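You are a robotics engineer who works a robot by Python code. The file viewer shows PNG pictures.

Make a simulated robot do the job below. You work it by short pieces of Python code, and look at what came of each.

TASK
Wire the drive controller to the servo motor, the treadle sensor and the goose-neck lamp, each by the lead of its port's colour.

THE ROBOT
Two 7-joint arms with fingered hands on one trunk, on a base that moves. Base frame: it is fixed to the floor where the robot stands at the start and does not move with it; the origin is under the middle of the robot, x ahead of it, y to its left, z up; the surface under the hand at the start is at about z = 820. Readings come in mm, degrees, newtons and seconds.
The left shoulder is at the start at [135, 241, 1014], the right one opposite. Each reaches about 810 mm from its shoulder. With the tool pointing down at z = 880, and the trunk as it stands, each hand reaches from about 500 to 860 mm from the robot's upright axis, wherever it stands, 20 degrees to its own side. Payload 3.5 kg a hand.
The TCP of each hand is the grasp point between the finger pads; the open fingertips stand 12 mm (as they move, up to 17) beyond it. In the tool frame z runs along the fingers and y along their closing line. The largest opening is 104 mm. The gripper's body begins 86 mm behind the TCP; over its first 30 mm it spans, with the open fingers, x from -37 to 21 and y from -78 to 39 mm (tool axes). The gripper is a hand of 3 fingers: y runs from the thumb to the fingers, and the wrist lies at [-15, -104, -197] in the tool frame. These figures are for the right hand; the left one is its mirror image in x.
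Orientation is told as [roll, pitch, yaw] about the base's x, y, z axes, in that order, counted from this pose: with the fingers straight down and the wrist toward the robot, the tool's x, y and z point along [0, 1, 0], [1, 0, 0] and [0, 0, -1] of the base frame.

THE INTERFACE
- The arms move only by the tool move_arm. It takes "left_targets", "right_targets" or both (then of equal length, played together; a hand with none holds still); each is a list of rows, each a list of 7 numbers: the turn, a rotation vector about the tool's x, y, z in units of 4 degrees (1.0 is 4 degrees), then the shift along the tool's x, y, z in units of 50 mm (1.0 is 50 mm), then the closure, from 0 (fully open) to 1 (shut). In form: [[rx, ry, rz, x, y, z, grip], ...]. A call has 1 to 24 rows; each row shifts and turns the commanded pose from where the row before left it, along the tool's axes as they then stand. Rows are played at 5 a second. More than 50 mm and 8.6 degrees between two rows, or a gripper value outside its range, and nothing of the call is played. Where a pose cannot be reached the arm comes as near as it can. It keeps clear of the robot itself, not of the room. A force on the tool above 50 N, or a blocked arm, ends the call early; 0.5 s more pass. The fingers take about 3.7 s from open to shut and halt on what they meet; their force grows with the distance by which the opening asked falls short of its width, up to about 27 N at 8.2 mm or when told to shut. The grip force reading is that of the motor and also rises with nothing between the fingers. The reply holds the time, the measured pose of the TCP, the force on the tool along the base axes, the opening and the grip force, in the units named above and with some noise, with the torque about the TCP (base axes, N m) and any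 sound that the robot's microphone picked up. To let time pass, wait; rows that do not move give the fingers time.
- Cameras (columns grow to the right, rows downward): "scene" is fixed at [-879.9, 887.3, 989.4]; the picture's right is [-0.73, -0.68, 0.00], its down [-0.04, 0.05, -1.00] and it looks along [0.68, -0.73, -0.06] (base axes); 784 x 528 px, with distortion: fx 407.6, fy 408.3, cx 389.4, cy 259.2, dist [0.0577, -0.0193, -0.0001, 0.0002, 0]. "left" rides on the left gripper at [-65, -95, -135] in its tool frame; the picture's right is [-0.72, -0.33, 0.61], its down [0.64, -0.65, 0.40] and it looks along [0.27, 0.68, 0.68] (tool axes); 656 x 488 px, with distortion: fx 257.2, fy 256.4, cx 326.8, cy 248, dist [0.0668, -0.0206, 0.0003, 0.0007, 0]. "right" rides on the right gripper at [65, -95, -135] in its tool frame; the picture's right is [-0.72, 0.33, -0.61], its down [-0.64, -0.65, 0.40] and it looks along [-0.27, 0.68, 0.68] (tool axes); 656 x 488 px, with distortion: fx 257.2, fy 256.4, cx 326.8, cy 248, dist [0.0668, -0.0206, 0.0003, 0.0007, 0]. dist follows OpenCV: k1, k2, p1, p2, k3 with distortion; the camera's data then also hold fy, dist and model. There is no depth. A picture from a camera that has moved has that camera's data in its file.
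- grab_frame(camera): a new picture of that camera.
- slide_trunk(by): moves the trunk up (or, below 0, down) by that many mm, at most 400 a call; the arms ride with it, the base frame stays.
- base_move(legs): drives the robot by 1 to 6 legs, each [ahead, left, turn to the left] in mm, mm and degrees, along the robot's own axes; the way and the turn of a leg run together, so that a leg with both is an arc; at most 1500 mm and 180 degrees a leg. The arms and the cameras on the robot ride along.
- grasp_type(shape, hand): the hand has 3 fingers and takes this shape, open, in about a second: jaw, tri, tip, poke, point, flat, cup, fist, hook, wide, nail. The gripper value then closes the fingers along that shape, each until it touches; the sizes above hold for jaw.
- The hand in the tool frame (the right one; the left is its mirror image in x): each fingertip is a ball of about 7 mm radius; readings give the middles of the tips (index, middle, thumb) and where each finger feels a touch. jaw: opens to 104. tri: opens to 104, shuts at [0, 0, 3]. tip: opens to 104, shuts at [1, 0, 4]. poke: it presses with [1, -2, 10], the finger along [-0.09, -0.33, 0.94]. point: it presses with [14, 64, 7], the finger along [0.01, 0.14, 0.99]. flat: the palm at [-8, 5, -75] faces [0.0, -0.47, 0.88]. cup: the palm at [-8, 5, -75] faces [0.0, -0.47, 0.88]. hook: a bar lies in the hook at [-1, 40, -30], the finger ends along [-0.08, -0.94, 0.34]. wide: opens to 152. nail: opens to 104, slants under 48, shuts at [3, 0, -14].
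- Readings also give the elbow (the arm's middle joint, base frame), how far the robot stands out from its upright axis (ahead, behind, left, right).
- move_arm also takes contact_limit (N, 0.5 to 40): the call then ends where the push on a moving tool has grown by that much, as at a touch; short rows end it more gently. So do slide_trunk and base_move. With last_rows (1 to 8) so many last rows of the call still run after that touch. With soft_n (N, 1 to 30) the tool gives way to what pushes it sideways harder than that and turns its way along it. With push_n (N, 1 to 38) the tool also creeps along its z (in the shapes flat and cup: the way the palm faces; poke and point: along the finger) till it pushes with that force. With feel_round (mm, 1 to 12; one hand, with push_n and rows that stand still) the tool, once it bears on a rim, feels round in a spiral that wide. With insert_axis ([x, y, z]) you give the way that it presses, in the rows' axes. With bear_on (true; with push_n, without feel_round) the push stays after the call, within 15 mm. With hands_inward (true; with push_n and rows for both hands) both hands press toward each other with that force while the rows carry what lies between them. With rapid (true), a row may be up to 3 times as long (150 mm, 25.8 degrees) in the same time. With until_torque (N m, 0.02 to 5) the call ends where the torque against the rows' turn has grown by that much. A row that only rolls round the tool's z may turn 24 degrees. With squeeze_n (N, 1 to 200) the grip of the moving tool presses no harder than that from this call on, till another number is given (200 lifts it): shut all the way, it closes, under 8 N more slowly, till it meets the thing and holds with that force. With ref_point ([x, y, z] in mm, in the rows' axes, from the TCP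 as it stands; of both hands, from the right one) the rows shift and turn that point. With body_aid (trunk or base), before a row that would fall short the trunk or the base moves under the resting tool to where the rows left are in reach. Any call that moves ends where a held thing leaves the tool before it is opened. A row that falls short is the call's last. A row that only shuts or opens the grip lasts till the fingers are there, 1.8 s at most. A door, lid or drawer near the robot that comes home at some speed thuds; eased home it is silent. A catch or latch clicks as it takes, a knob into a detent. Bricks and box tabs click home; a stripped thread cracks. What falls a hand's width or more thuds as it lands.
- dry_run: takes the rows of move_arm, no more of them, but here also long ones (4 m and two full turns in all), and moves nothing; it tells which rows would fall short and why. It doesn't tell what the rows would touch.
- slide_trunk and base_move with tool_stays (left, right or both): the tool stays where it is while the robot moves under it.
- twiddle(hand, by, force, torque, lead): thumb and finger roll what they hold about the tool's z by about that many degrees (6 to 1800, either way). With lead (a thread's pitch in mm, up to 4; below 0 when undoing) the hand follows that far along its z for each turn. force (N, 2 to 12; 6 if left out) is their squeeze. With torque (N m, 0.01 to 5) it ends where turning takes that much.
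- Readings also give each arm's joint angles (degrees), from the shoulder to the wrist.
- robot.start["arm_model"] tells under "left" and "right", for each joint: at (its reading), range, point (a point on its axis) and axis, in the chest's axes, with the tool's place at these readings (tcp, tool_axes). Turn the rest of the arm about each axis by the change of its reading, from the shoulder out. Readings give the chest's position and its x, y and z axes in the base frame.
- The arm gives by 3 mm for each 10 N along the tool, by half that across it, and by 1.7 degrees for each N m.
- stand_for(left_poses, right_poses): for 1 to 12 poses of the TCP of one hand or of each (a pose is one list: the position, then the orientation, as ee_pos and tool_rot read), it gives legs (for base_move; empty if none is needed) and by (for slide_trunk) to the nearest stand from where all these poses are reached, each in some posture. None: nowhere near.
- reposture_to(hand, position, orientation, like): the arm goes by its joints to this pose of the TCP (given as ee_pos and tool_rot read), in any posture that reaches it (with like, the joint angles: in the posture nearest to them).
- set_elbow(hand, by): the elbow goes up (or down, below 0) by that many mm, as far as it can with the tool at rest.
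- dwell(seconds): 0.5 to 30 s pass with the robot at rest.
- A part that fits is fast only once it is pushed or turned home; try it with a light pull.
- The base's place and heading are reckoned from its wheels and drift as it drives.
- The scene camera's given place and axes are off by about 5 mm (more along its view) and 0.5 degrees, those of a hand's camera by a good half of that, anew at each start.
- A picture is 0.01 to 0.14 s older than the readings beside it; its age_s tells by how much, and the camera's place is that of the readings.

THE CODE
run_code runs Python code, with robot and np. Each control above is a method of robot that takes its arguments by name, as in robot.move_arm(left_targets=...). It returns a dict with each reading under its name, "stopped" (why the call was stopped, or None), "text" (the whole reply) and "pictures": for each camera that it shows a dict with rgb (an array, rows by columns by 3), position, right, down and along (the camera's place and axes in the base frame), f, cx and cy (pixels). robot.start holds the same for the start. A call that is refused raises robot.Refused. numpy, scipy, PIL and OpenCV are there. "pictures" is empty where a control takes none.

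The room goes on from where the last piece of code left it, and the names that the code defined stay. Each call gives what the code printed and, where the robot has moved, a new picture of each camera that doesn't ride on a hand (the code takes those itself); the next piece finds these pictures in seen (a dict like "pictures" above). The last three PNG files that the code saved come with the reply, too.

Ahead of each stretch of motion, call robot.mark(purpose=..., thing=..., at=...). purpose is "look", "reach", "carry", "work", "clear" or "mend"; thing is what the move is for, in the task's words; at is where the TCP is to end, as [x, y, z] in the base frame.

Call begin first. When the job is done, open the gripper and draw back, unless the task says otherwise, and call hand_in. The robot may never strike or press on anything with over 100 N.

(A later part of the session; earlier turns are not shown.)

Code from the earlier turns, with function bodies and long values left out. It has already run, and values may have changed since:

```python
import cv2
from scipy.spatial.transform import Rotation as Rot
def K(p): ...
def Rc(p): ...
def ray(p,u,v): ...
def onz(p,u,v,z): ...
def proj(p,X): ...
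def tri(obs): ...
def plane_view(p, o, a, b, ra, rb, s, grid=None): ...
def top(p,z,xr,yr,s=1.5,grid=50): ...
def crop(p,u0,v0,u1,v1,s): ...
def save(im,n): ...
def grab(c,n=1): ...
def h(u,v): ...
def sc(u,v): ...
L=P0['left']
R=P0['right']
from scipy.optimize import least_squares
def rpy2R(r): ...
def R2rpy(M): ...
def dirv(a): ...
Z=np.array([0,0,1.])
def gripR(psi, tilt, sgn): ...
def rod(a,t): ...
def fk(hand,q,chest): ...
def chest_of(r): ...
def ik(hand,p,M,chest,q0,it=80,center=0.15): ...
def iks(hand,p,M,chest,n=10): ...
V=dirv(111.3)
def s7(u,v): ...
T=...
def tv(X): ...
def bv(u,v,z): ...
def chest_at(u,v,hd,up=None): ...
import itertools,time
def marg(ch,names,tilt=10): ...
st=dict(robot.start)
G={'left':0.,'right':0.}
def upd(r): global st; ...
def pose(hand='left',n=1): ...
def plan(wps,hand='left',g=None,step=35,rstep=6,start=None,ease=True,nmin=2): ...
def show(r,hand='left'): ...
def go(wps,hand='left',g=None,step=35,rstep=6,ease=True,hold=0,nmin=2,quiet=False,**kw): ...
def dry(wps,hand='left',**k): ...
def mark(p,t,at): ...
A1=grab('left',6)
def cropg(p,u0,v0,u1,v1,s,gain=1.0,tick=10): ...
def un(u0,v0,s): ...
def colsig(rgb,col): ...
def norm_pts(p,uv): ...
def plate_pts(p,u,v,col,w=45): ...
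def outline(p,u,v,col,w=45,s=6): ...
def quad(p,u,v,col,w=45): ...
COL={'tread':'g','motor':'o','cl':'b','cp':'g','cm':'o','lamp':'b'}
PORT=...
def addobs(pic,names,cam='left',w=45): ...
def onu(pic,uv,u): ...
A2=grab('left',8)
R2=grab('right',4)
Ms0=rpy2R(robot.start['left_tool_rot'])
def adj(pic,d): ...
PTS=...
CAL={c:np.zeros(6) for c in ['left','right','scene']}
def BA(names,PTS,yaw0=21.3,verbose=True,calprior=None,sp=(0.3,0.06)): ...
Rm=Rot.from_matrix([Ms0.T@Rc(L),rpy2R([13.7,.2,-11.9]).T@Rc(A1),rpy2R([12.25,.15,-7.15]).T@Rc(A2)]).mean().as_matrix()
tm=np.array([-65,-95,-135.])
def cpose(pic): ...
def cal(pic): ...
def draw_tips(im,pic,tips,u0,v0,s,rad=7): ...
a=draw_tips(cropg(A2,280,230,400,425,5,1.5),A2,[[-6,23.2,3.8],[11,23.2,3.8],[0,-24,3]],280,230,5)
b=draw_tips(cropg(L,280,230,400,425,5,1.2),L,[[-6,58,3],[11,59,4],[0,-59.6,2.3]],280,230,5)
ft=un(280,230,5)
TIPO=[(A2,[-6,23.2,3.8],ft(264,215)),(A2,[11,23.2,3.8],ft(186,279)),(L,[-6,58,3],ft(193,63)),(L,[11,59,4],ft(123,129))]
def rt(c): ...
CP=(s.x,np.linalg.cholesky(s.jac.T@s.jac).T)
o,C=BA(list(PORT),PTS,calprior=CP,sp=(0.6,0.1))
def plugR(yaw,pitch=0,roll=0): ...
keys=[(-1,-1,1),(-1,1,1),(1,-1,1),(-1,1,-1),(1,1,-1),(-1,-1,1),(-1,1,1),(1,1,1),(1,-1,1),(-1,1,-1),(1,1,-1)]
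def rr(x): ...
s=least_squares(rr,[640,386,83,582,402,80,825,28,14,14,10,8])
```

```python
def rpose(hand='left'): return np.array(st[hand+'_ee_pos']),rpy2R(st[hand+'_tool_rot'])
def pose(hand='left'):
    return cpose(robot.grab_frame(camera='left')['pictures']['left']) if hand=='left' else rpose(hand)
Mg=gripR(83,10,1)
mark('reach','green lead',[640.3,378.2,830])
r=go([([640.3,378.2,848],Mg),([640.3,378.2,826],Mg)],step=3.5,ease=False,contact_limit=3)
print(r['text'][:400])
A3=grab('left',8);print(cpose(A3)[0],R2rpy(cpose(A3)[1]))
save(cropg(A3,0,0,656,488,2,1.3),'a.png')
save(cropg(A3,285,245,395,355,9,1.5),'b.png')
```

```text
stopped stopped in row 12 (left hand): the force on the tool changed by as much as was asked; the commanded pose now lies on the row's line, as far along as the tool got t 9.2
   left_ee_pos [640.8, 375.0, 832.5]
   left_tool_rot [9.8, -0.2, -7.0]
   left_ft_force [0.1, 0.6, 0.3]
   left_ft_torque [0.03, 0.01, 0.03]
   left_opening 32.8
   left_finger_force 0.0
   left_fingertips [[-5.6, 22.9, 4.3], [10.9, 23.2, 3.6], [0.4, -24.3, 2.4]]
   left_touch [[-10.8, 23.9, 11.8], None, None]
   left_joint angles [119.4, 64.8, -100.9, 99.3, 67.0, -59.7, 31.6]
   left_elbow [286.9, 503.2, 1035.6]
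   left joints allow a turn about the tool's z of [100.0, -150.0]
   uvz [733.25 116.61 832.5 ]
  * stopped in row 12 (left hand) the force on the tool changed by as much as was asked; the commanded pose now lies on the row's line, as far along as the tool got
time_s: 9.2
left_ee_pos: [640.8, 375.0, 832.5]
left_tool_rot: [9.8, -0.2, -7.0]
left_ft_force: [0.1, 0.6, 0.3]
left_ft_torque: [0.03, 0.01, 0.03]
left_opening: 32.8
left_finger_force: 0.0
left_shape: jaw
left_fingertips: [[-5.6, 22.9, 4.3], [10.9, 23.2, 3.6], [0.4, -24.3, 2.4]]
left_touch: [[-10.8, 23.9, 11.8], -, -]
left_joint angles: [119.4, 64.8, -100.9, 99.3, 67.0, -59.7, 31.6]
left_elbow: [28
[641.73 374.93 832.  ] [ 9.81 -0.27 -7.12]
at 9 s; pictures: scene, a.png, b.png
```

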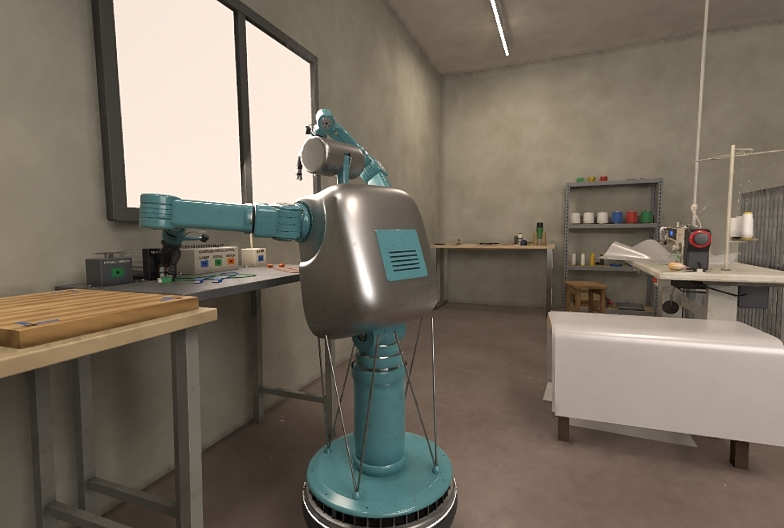

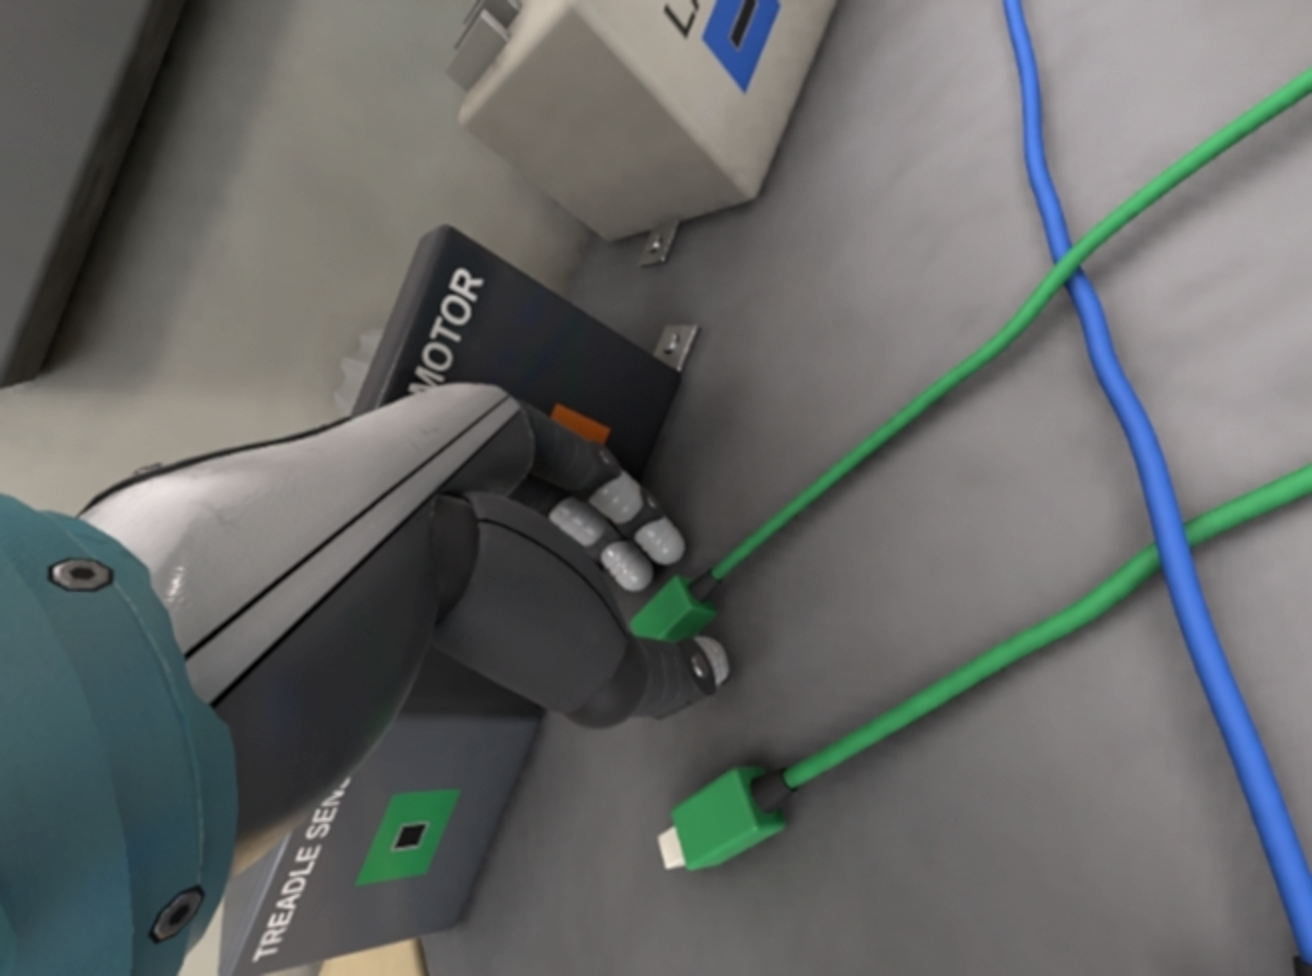

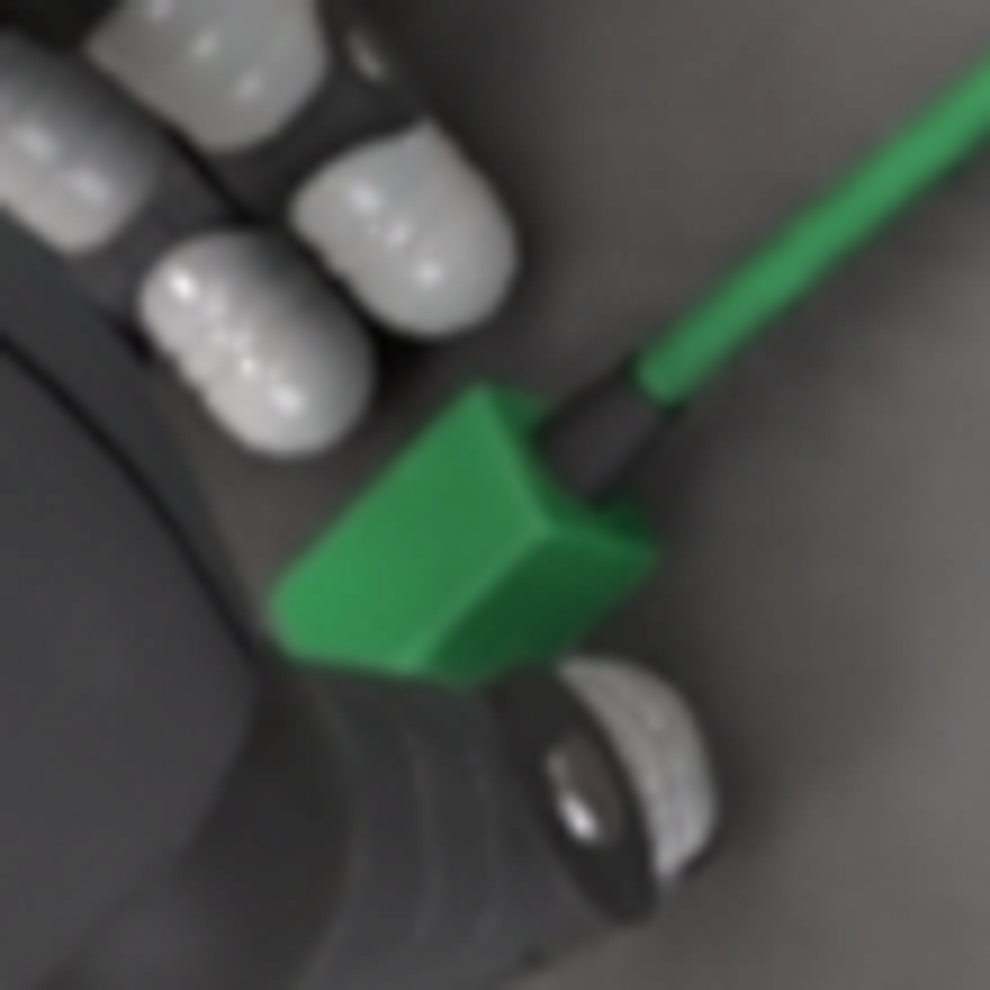

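```python
ZT=819.8
f3=un(285,245,9)
ob3={(-1,-1,1):f3(485,378),(-1,1,1):f3(545,528),(1,-1,1):f3(260,605),(-1,1,-1):f3(662,555)}
def rr(x):
    r=[]
    for k,uv in ob3.items(): r.append(proj(cal(A3),np.r_[x[:2],ZT+x[5]/2]+plugR(x[2])@(np.array(k)*x[3:6]/2))-uv)
    return np.concatenate(r)
s=least_squares(rr,[640,386,83,28,14,14]);print(s.x,s.fun)
p,M=cpose(A3);c=np.r_[s.x[:2],ZT+s.x[5]/2];print(plugR(83).T@(c-p))
addobs(A3,['tread'])
save(plane_view(cal(A3),PORT['tread'],-V,-Z,(-25,25),(-20,20),16),'a.png')
save(cropg(A3,315,365,415,450,9,1.5),'b.png')
```

```text
[641.3  382.32  81.45  29.03  13.78  12.64] [-0.21  0.28  0.31 -0.07 -0.14 -0.14  0.02 -0.08]
[ 7.28  1.33 -5.88]
tread [199.68 419.92] [204.66 417.03]
at 9 s; pictures: a.png, b.png
```

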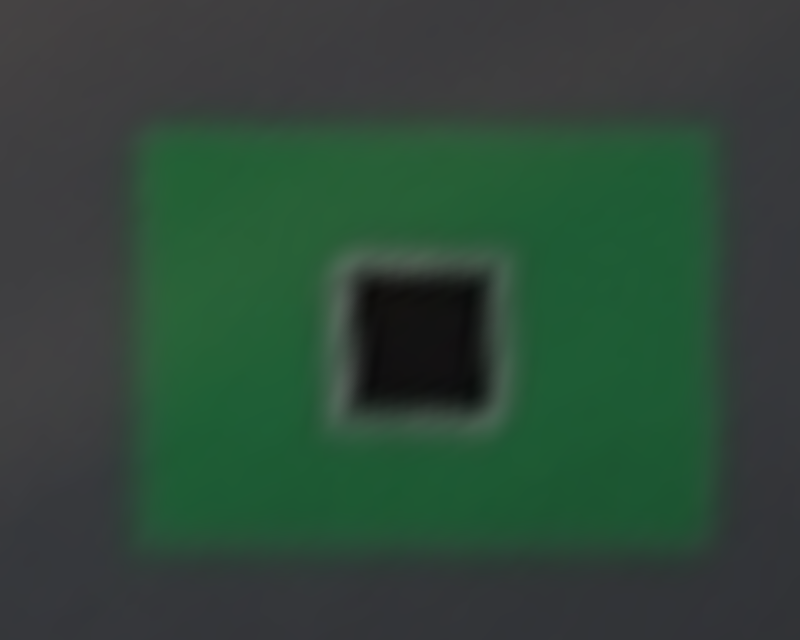

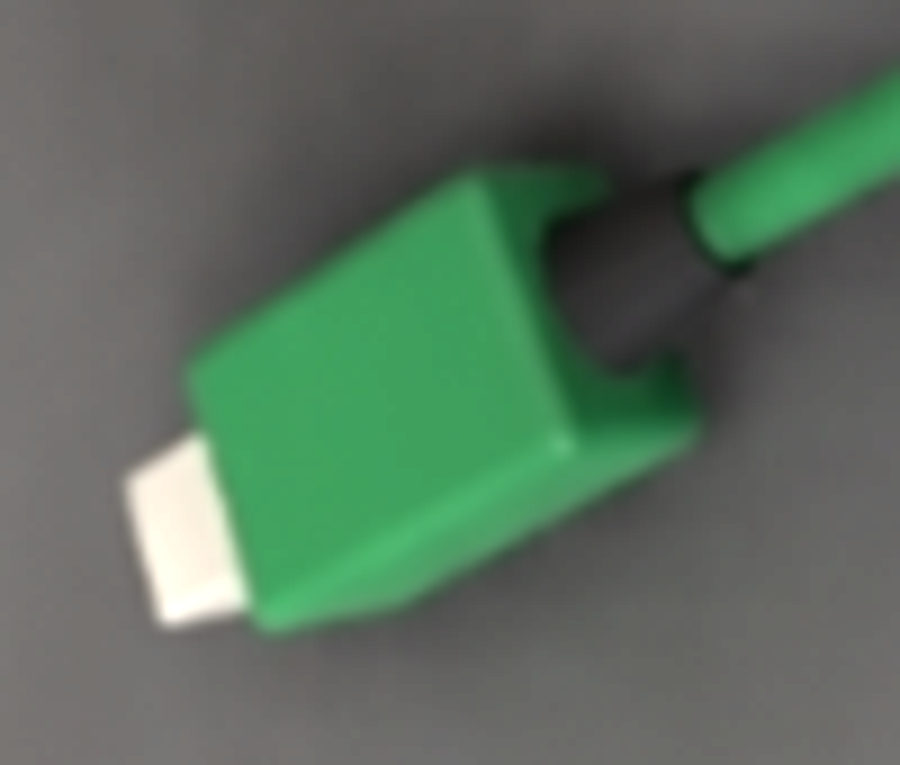

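```python
def shift_row(d,g=None,hand='left'):
    M=rpose(hand)[1]
    if g is not None: G[hand]=g
    return [0,0,0]+[float(x) for x in M.T@np.array(d,float)/50]+[G[hand]]
r=upd(robot.move_arm(left_targets=[shift_row(plugR(83)@[1.8,1.0,0.3]),shift_row([0,0,0],1.0),shift_row([0,0,0]),shift_row([0,0,0])]));show(r)
A4=grab('left',8);print(cpose(A4)[0],R2rpy(cpose(A4)[1]))
save(cropg(A4,285,245,395,355,9,1.5),'b.png')
```

```text
stopped None t 11.2
   left_ee_pos [640.6, 376.5, 833.3]
   left_tool_rot [9.8, -0.2, -7.0]
   left_ft_force [-0.6, -0.1, 0.1]
   left_mean force [0.09, 0.27, 0.47]
   left_ft_torque [0.03, -0.03, 0.02]
   left_opening 8.9
   left_finger_force 27.4
   left_fingertips [[-7.2, 10.6, 2.7], [12.5, 11.2, 4.0], [0.4, -13.0, 2.7]]
   left_touch [[-7.9, 6.6, 2.7], [10.8, 7.0, 4.1], [-0.7, -7.4, 3.0]]
   left_joint angles [119.4, 65.0, -100.8, 99.2, 67.2, -59.7, 31.2]
   left_elbow [286.2, 500.6, 1036.8]
   left joints allow a turn about the tool's z of [100.0, -150.0]
   uvz [733.61 118.08 833.3 ]
  * right_mean force [-0.34, -0.05, 0.1]
[640.57 377.29 832.91] [ 9.84 -0.25 -7.17]
at 11 s; pictures: scene, b.png
```

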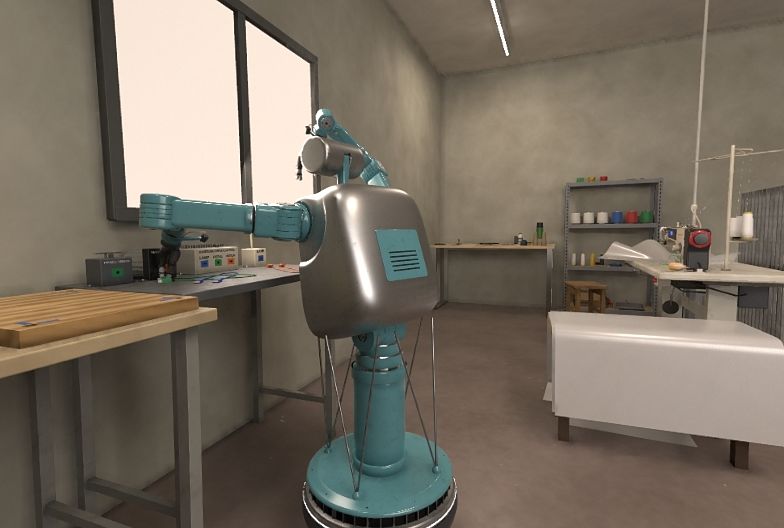

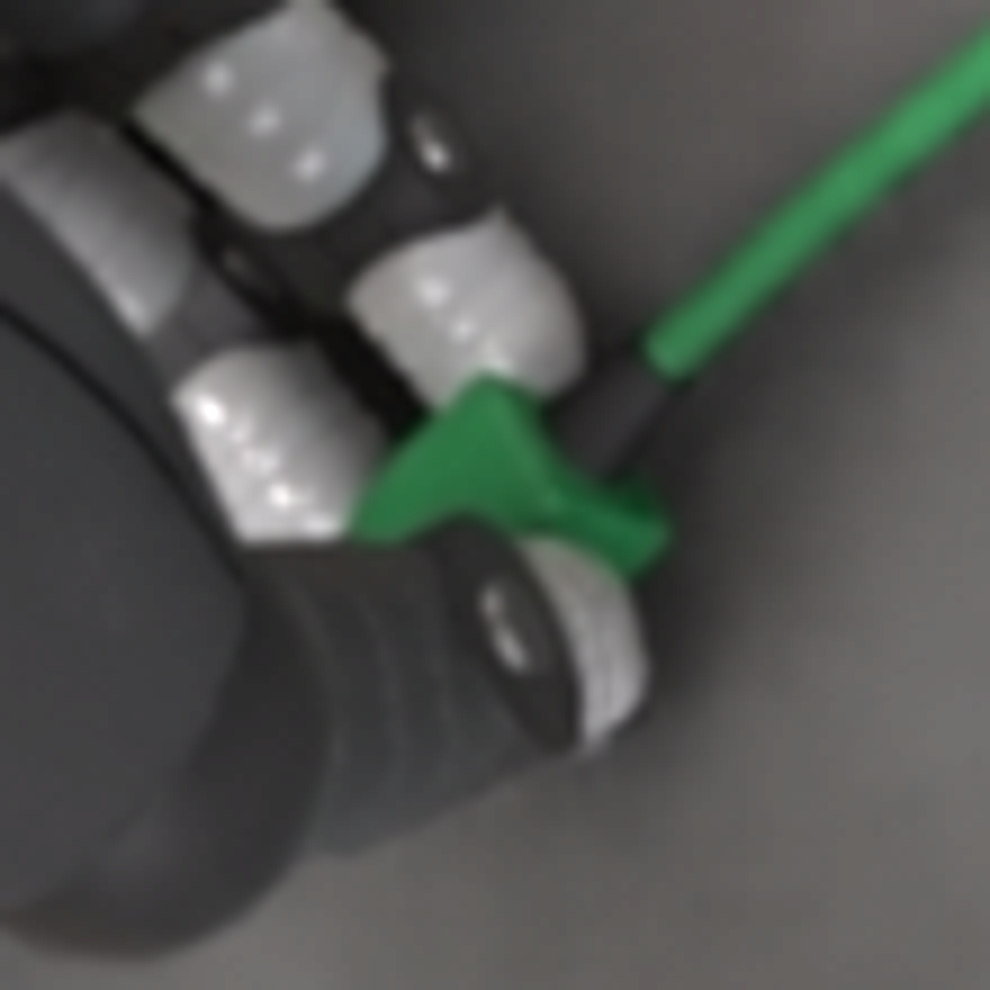

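```python
YW=21.1;U=dirv(YW);V=dirv(YW+90)
Mi=gripR(YW,10,1)
p,M=pose()
tgt=PORT['cp']-90*U+60*Z
wps=[(p+45*Z-8*U,M),((p+tgt)/2*[1,1,0]+915*Z,gripR(58,10,1)),(tgt,Mi)]
print(dry(wps+[(PORT['cp']-17*U+6*Z,Mi)]))
```

```text
left hand would fall short: row 6 (row 6: the arm is stretched; short by 15.0 mm and 0.0 degrees; the last pose is in reach with the trunk moved by -50.0 mm; with body_aid the robot looks for a place from which the rows are in reach)
left fingertips at the last pose, as now bent (base frame): [[779.0, 116.0, 860.0], [797.0, 123.0, 863.0], [777.0, 141.0, 862.0]]
at 11 s; pictures: scene
```

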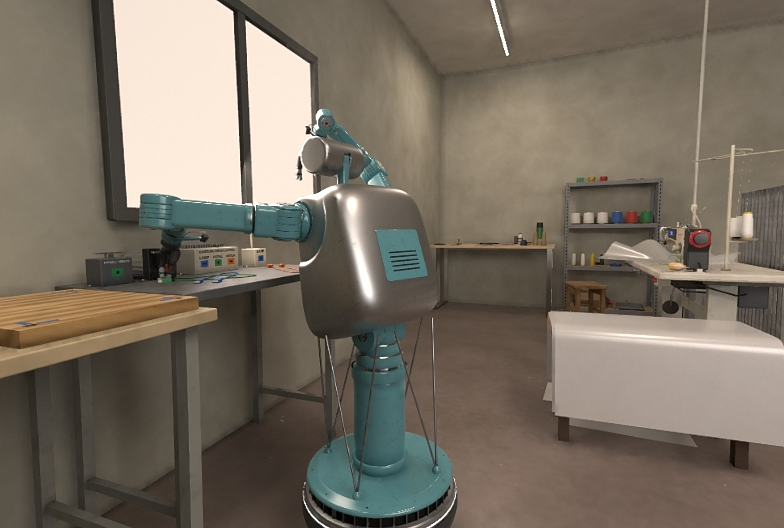

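```python
for n in PORT: T[n]=(PORT[n]-17*U+6*Z,YW)
print(list(T),marg(chest_at(70,0,0),list(T),10))
mark('carry','green lead to the drive controller',PORT['cp']-32*U+6*Z)
tgt=PORT['cp']-90*U+60*Z
r=go(wps,step=28,rstep=5)
if not r['stopped']:
    r=upd(robot.base_move(legs=[[66,24,0]],tool_stays='left'));show(r);print(r['robot x, y, heading'])
A5=grab('left',8);print(cpose(A5)[0],R2rpy(cpose(A5)[1]))
save(cropg(A5,0,0,656,488,2,1.2),'a.png')
save(cropg(A5,285,265,385,395,9,1.5),'b.png')
R5=grab('right',8);save(cropg(R5,0,50,280,290,5,1.2),'c.png')
```

```text
['g1', 'g2', 'b1', 'b2', 'o1', 'o2', 'tread', 'motor', 'cl', 'cp', 'cm', 'lamp'] [29, 18, 4, -13, -79, -117, 29, 38, 43, 44, 28, -103]
stopped None t 15.0
   left_ee_pos [711.7, 100.5, 918.5]
   left_tool_rot [10.0, 0.1, -68.6]
   left_ft_force [0.6, 0.0, -0.1]
   left_ft_torque [0.02, -0.01, 0.01]
   left_opening 8.9
   left_finger_force 26.7
   left_fingertips [[-7.2, 10.6, 2.7], [10.4, 11.1, 3.7], [-1.3, -13.8, 2.4]]
   left_touch [[-7.9, 6.9, 3.2], [10.6, 7.0, 3.6], [-1.0, -7.4, 3.1]]
   left_joint angles [116.2, 22.7, -82.8, 58.8, 103.5, -66.2, -36.8]
   left_elbow [422.5, 329.3, 1054.1]
   left joints allow a turn about the tool's z of [20.0, -150.0]
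   uvz [ 700.16 -162.45  918.5 ]
stopped None t 17.1
   left_ee_pos [710.4, 102.9, 919.3]
   left_tool_rot [10.1, 0.0, -68.4]
   left_ft_force [0.0, 0.4, 0.0]
   left_ft_torque [-0.02, 0.02, -0.03]
   left_opening 8.9
   left_finger_force 27.1
   left_fingertips [[-7.2, 10.6, 2.7], [10.4, 11.1, 3.7], [-1.3, -13.8, 2.4]]
   left_touch [[-7.9, 6.7, 3.5], [10.1, 7.2, 4.0], [-0.8, -8.1, 2.5]]
   left_joint angles [118.9, 30.8, -86.0, 83.1, 99.2, -61.9, -18.8]
   left_elbow [468.6, 396.8, 1064.0]
   uvz [ 699.81 -159.74  919.3 ]
[60.7, 19.8, -0.1]
[711.99 103.48 918.18] [ 10.11   0.08 -68.56]
at 17 s; pictures: scene, a.png, b.png, c.png
```

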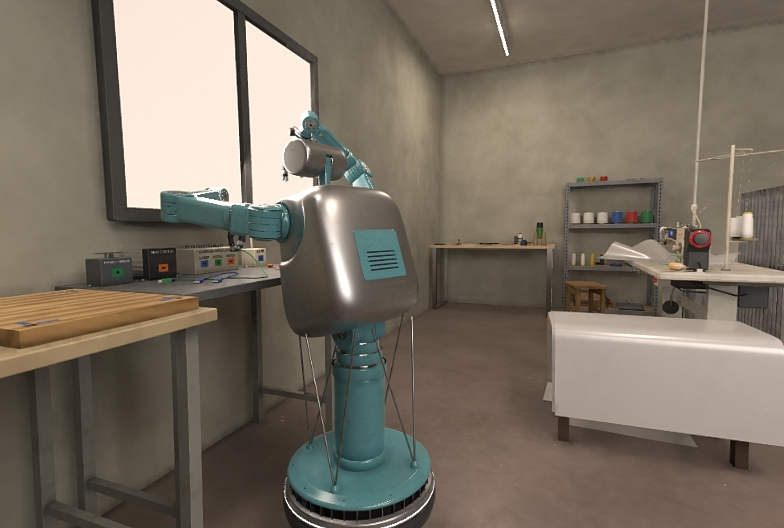

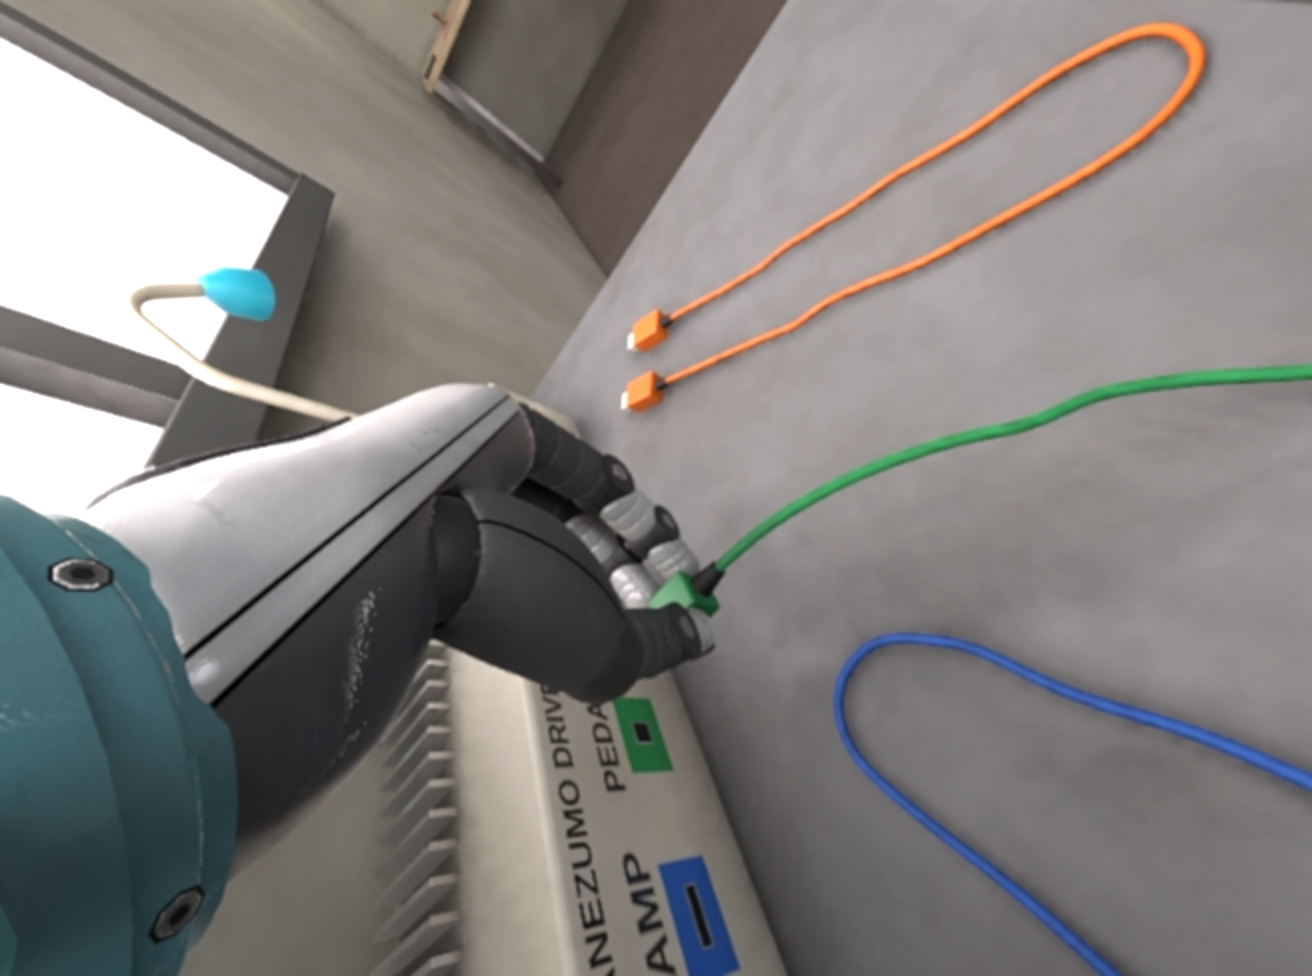

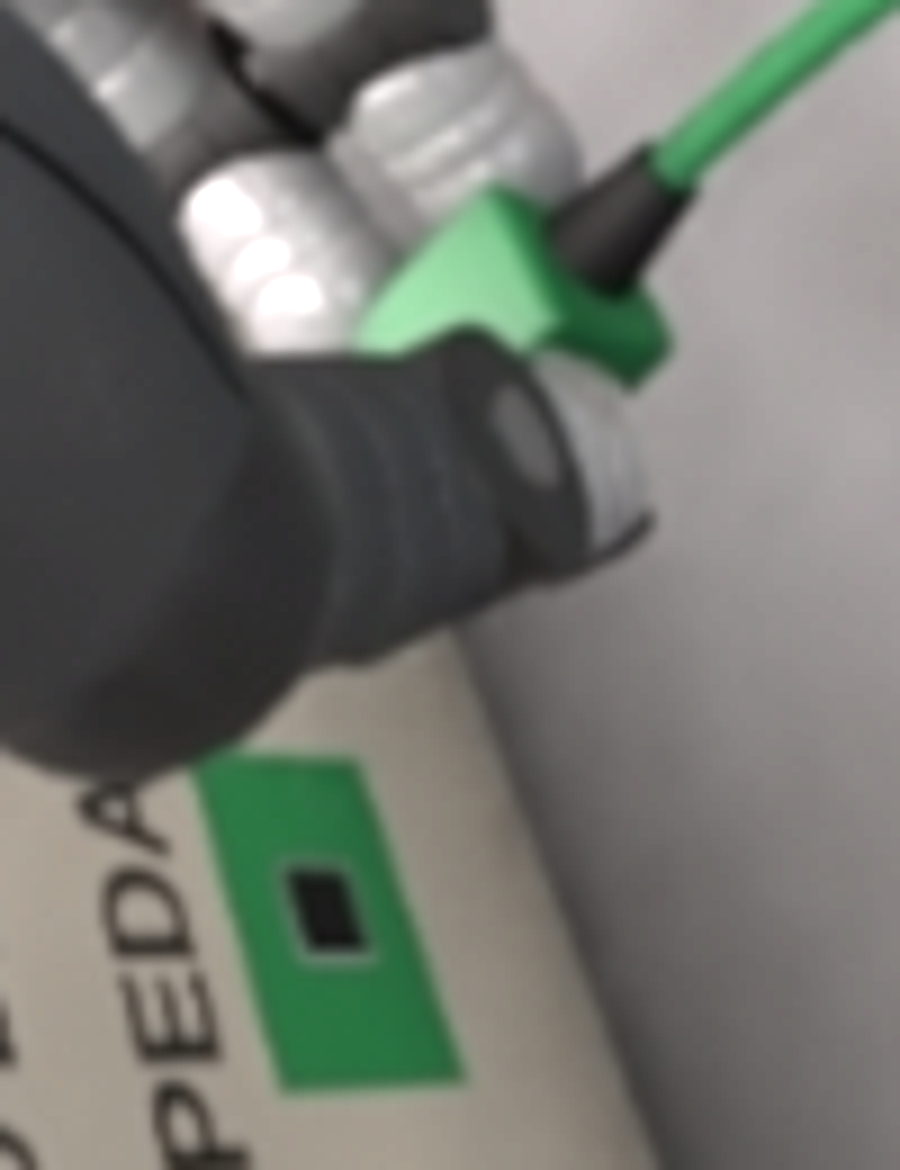

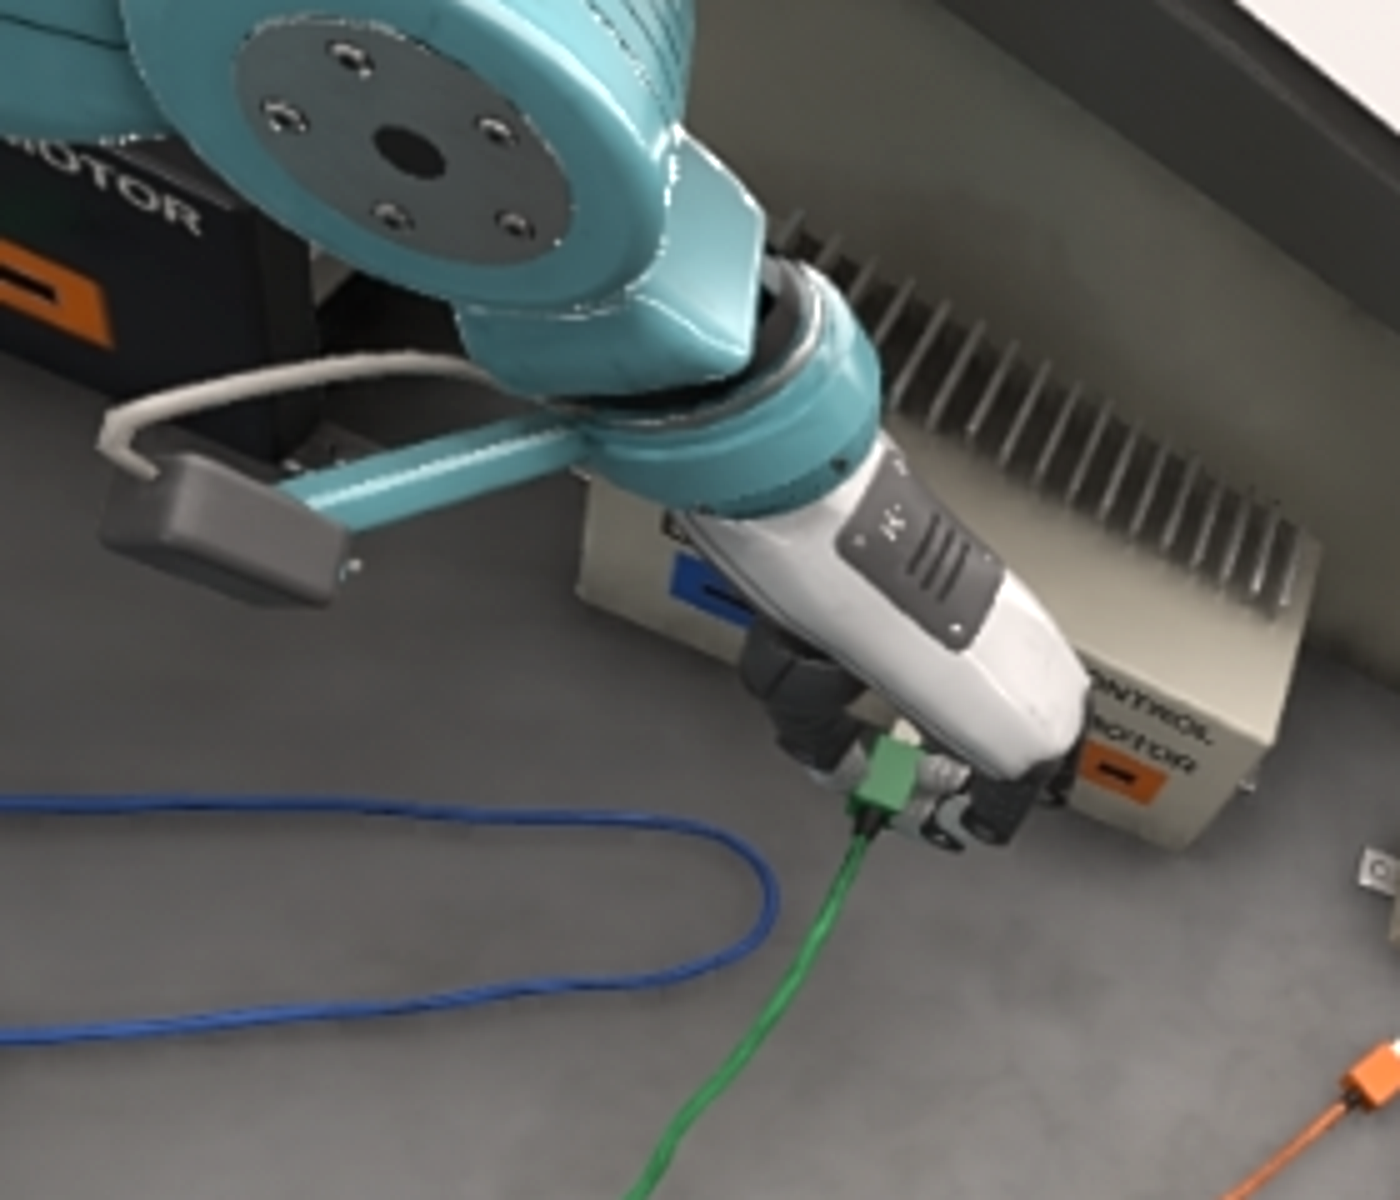

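```python
fg=un(315,365,9)
obg={(-1,-1,1):fg(478,162),(-1,1,1):fg(572,450),(1,-1,1):fg(180,365),(-1,1,-1):fg(712,432),(1,1,1):fg(258,640),(-1,-1,-1):fg(610,168),(1,1,-1):fg(405,607)}
def rr(x):
    r=[];c=np.r_[x[:2],ZT+x[5]/2]
    for k,uv in obg.items(): r.append(proj(cal(A3),c+plugR(x[2])@(np.array(k)*x[3:6]/2))-uv)
    for sg,uv in [(-1,fg(122,480)),(1,fg(161,629))]: r.append(proj(cal(A3),c+plugR(x[2])@[x[3]/2+x[6],sg*x[7]/2,x[8]/2])-uv)
    return np.concatenate(r)
s=least_squares(rr,[582,400,80,28,14,14,10,8,8]);print('g2',s.x,np.std(s.fun))
SG=np.array([[1,1],[1,-1],[-1,-1],[-1,1]]);PW,PH=36.2,26.1
def port_from(pic,n,zs=(858,859,860,861),w=45):
    q=cal(pic);ce,co=quad(q,*proj(q,PORT[n]),COL[n],w)
    pr=proj(q,PORT[n]+SG[:,:1]*18*V+SG[:,1:]*13*Z);pr+=co.mean(0)-pr.mean(0)
    co=co[[np.argmin(np.linalg.norm(co-x,axis=1)) for x in pr]]
    for z in zs:
        def rr(x): return (proj(q,bv(x[0],x[1],z)+SG[:,:1]*x[3]/2*dirv(x[2]+90)+SG[:,1:]*x[4]/2*Z)-co).ravel()
        s=least_squares(rr,[*tv(PORT[n])[:2],YW,36,26]);print(n,z,s.x,np.std(s.fun).round(2))
    return ce
ce=port_from(A5,'cp');f5=un(285,265,9);print(ce,f5(327,910))
for z in [858,860]: print(tv(onz(cal(A5),*f5(327,910),z)))
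save(plane_view(cal(A5),onz(cal(A5),*ce,859.5),-V,-Z,(-100,30),(-50,80),8),'a.png')
def fit_hand(pic,corners,edges,dims,x0,prior,extra=None):
    # plug pose in the level grip frame (ahead, left, up from TCP; yaw,pitch,roll)
    p,M=cpose(pic);F=M@gripR(0,TILT,1).T;q=cal(pic)
    def P3(x,k): return p+F@(x[:3]+plugR(*x[3:6])@(np.array(k)*np.array(dims)/2))
    def rr(x):
        r=[(x-x0)/prior]
        for k,uv in corners.items(): r.append((proj(q,P3(x,k))-uv)/.4)
        for k1,k2,uv in edges:
            a=proj(q,P3(x,k1));b=proj(q,P3(x,k2));d=(b-a)/np.linalg.norm(b-a);r.append([(d[0]*(uv[1]-a[1])-d[1]*(uv[0]-a[0]))/.3])
        return np.concatenate(r)
    x0=np.array(x0,float);s=least_squares(rr,x0);print('in hand',s.x,'sd',np.sqrt(np.diag(np.linalg.inv(s.jac.T@s.jac))),'res',s.fun[6:])
    return s.x
def draw_plug(im,q,c,Rp,dims,tong,u0,v0,s):
    for cen,dm,colr in [(np.zeros(3),dims,(255,0,0)),(np.array([dims[0]/2+tong[0]/2,0,0]),tong,(255,255,0))]:
        ks=list(itertools.product([-1,1],repeat=3))
        for a in ks:
            for b in ks:
                if a<b and sum(i!=j for i,j in zip(a,b))==1:
                    uv=[(proj(q,c+Rp@(cen+np.array(k)*np.array(dm)/2))-[u0,v0]+.5)*s for k in (a,b)]
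                    cv2.line(im,tuple(int(i) for i in uv[0]),tuple(int(i) for i in uv[1]),colr,1)
    uv=[(proj(q,c+Rp@[-dims[0]/2-t,0,0])-[u0,v0]+.5)*s for t in (0,25)];cv2.line(im,tuple(int(i) for i in uv[0]),tuple(int(i) for i in uv[1]),(255,0,255),1)
    return im
def plug_world(pic,x):
    p,M=cpose(pic);F=M@gripR(0,TILT,1).T;return p+F@x[:3],F@plugR(*x[3:6])
TILT=10;DG=s.x[3:6];TG=s.x[6:9]
xh=fit_hand(A5,{(-1,-1,1):f5(495,180),(-1,1,1):f5(563,321),(-1,1,-1):f5(678,346)},[((-1,-1,1),(1,-1,1),f5(360,326))],DG,[4.5,0,-6,0,0,0],[2,.7,1.2,1.5,3,4])
c,Rp=plug_world(A5,xh)
save(draw_plug(cropg(A5,300,265,385,345,10,1.3),cal(A5),c,Rp,DG,TG,300,265,10),'b.png')
save(draw_plug(cropg(R5,145,125,205,185,14,1.3),adj(R5,CAL['right']),c,Rp,DG,TG,145,125,14),'c.png')
print('lamp head',[tv(tri([(cal(A5),*h(*a)),(adj(R,CAL['right']),*h(*b))])[0]) for a,b in [((242,293),(768,357)),((200,287),(772,338))]])
```

```text
g2 [582.76 398.18  79.7   27.16  14.43  13.26   9.37   7.99  10.05] 0.37352724500839996
cp 858 [ 792.34 -162.63   20.7    35.67   25.26] 0.1
cp 859 [ 791.36 -162.09   20.7    35.48   25.12] 0.1
cp 860 [ 790.38 -161.56   20.7    35.28   24.99] 0.1
cp 861 [ 789.4  -161.03   20.7    35.09   24.85] 0.1
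[320.35 365.84] (320.8888888888889, 365.6666666666667)
[ 791.57 -162.45  858.  ]
[ 789.62 -161.39  860.  ]
in hand [ 5.29  0.15 -7.86  1.27 -0.97  0.7 ] sd [0.51 0.53 0.68 0.97 1.28 1.34] res [-1.19 -0.81  0.    0.21  1.62  1.01 -0.75]
lamp head [array([ 839.4 , -524.29, 1062.59]), array([ 840.43, -507.59, 1083.18])]
at 17 s; pictures: a.png, b.png, c.png
```

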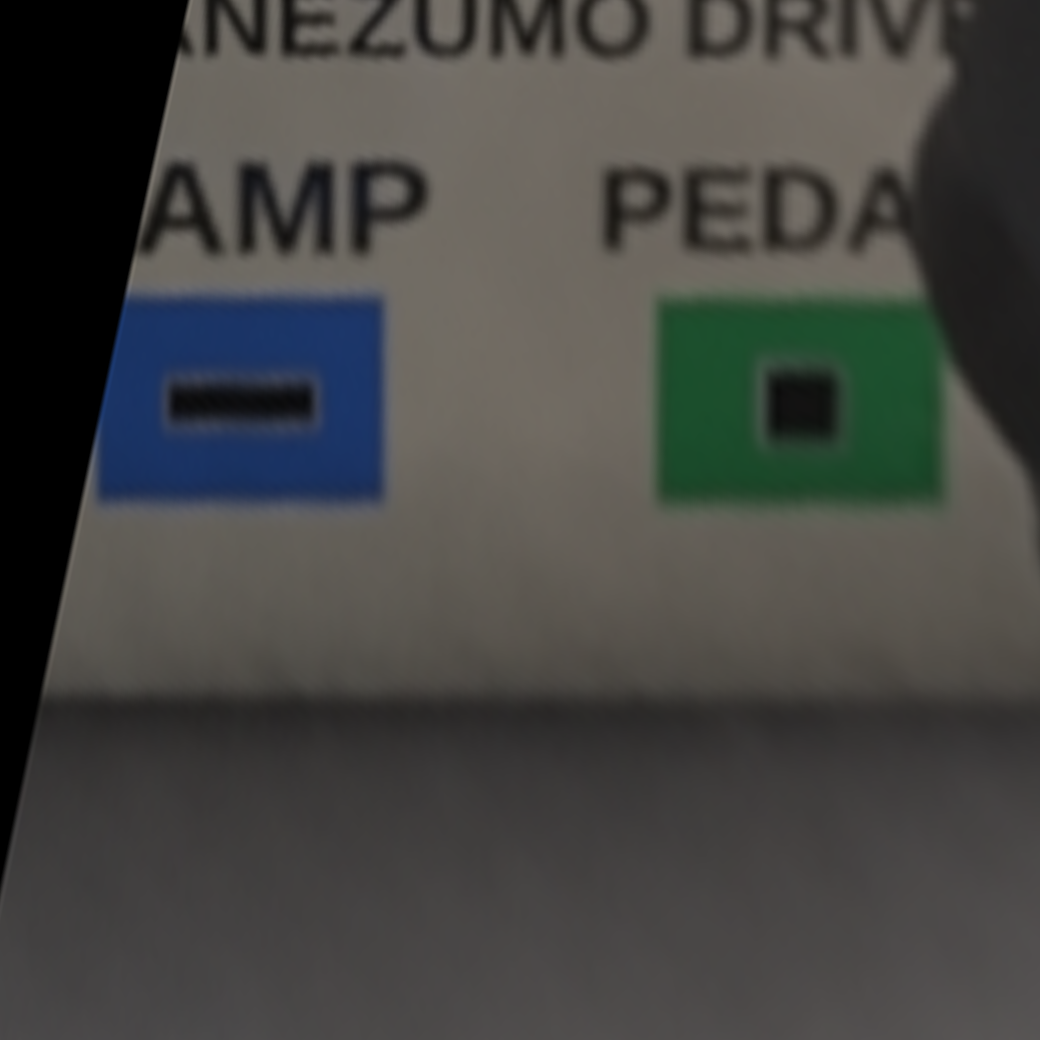

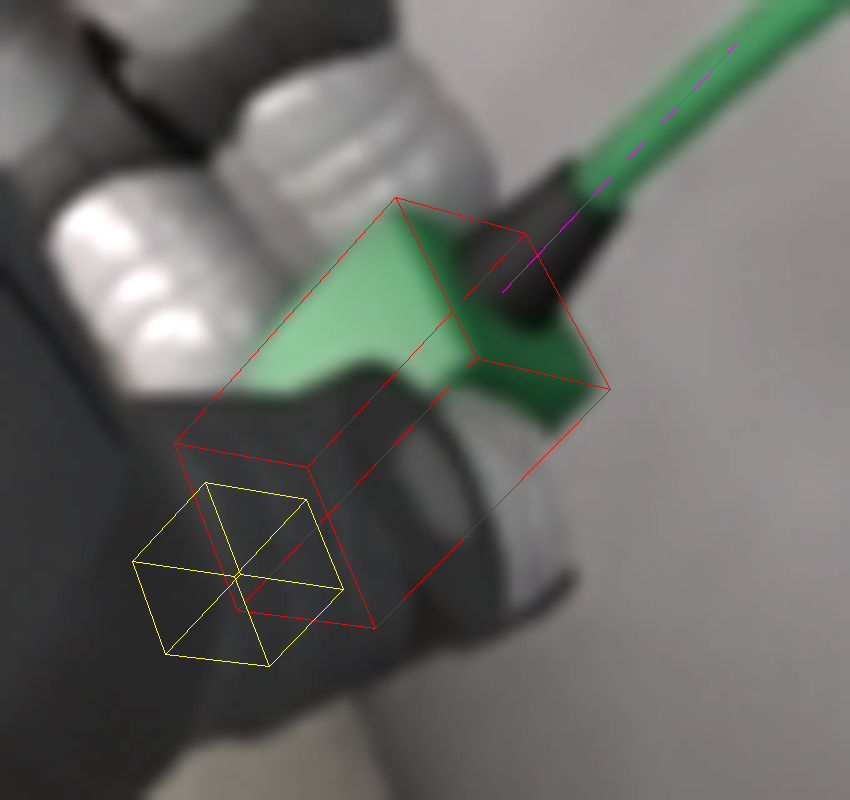

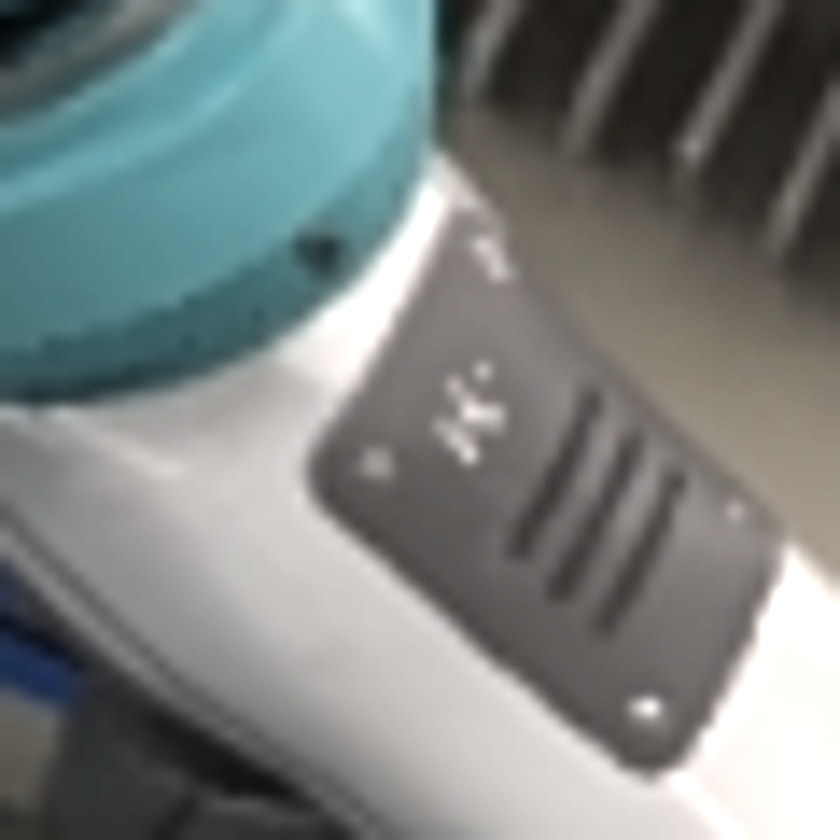

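```python
def tcp_for(port,yw,xh,dims,tong,gap):
    # TCP pose that puts the plug on the port's axis, its tip gap mm before the face
    F=plugR(yw)@plugR(*xh[3:6]).T
    c=port-dirv(yw)*(gap+tong[0]+dims[0]/2)
    return c-F@xh[:3],F@gripR(0,TILT,1)
DG=np.array([27.2,14.2,13.0]);TG=np.array([10,8,8.])
xh=np.array([4.9,.5,-7.2,.7,-.5,0]);PORT['cp']=bv(791.8,-162.5,858.3);yw=20.8
tp=tcp_for(PORT['cp'],yw,xh,DG,TG,7);print(tv(tp[0]))
mark('carry','green lead to the drive controller',tp[0])
r=go([tp],step=14,hold=1)
A6=grab('left',8);R6=grab('right',8)
c,Rp=plug_world(A6,xh);print('tip',tv(c+Rp[:,0]*23.6),R2rpy(cpose(A6)[1]))
save(cropg(A6,0,0,656,488,2,1.2),'a.png')
q=adj(R6,CAL['right']);u0,v0=(proj(q,c)-35).astype(int)
save(np.hstack([cropg(R6,u0,v0,u0+70,v0+70,10,1.3),draw_plug(cropg(R6,u0,v0,u0+70,v0+70,10,1.3),q,c,Rp,DG,TG,u0,v0,10)]),'c.png')
PORT['cl']=PORT['cp']+70*dirv(yw+90)
port_from(A6,'cl',zs=(857,858.3,859),w=60)
```

```text
[ 756.23 -162.75  865.46]
stopped None t 19.4
   left_ee_pos [762.9, 119.0, 865.4]
   left_tool_rot [10.6, 0.1, -69.4]
   left_ft_force [0.0, 0.3, 0.2]
   left_ft_torque [-0.02, -0.01, 0.02]
   left_opening 9.2
   left_finger_force 27.3
   left_fingertips [[-2.8, 11.0, 3.3], [12.6, 6.5, 1.3], [-3.8, -14.5, 3.3]]
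   left_touch [[-4.1, 7.3, 3.2], [10.0, 1.6, 2.4], [-2.5, -10.4, 2.2]]
   left_joint angles [111.6, 26.1, -84.8, 67.6, 100.0, -60.0, -33.6]
   left_elbow [482.2, 371.0, 1029.9]
   left joints allow a turn about the tool's z of [30.0, -160.0]
   uvz [ 754.59 -163.62  865.4 ]
tip [ 785.63 -162.79  859.12] [ 10.59   0.13 -69.48]
cl 857 [793.54 -92.76  21.42  35.96  25.71] 2.7
cl 858.3 [792.31 -92.5   21.42  35.61  25.46] 2.7
cl 859 [791.64 -92.37  21.42  35.42  25.32] 2.7
at 19 s; pictures: scene, a.png, c.png
```

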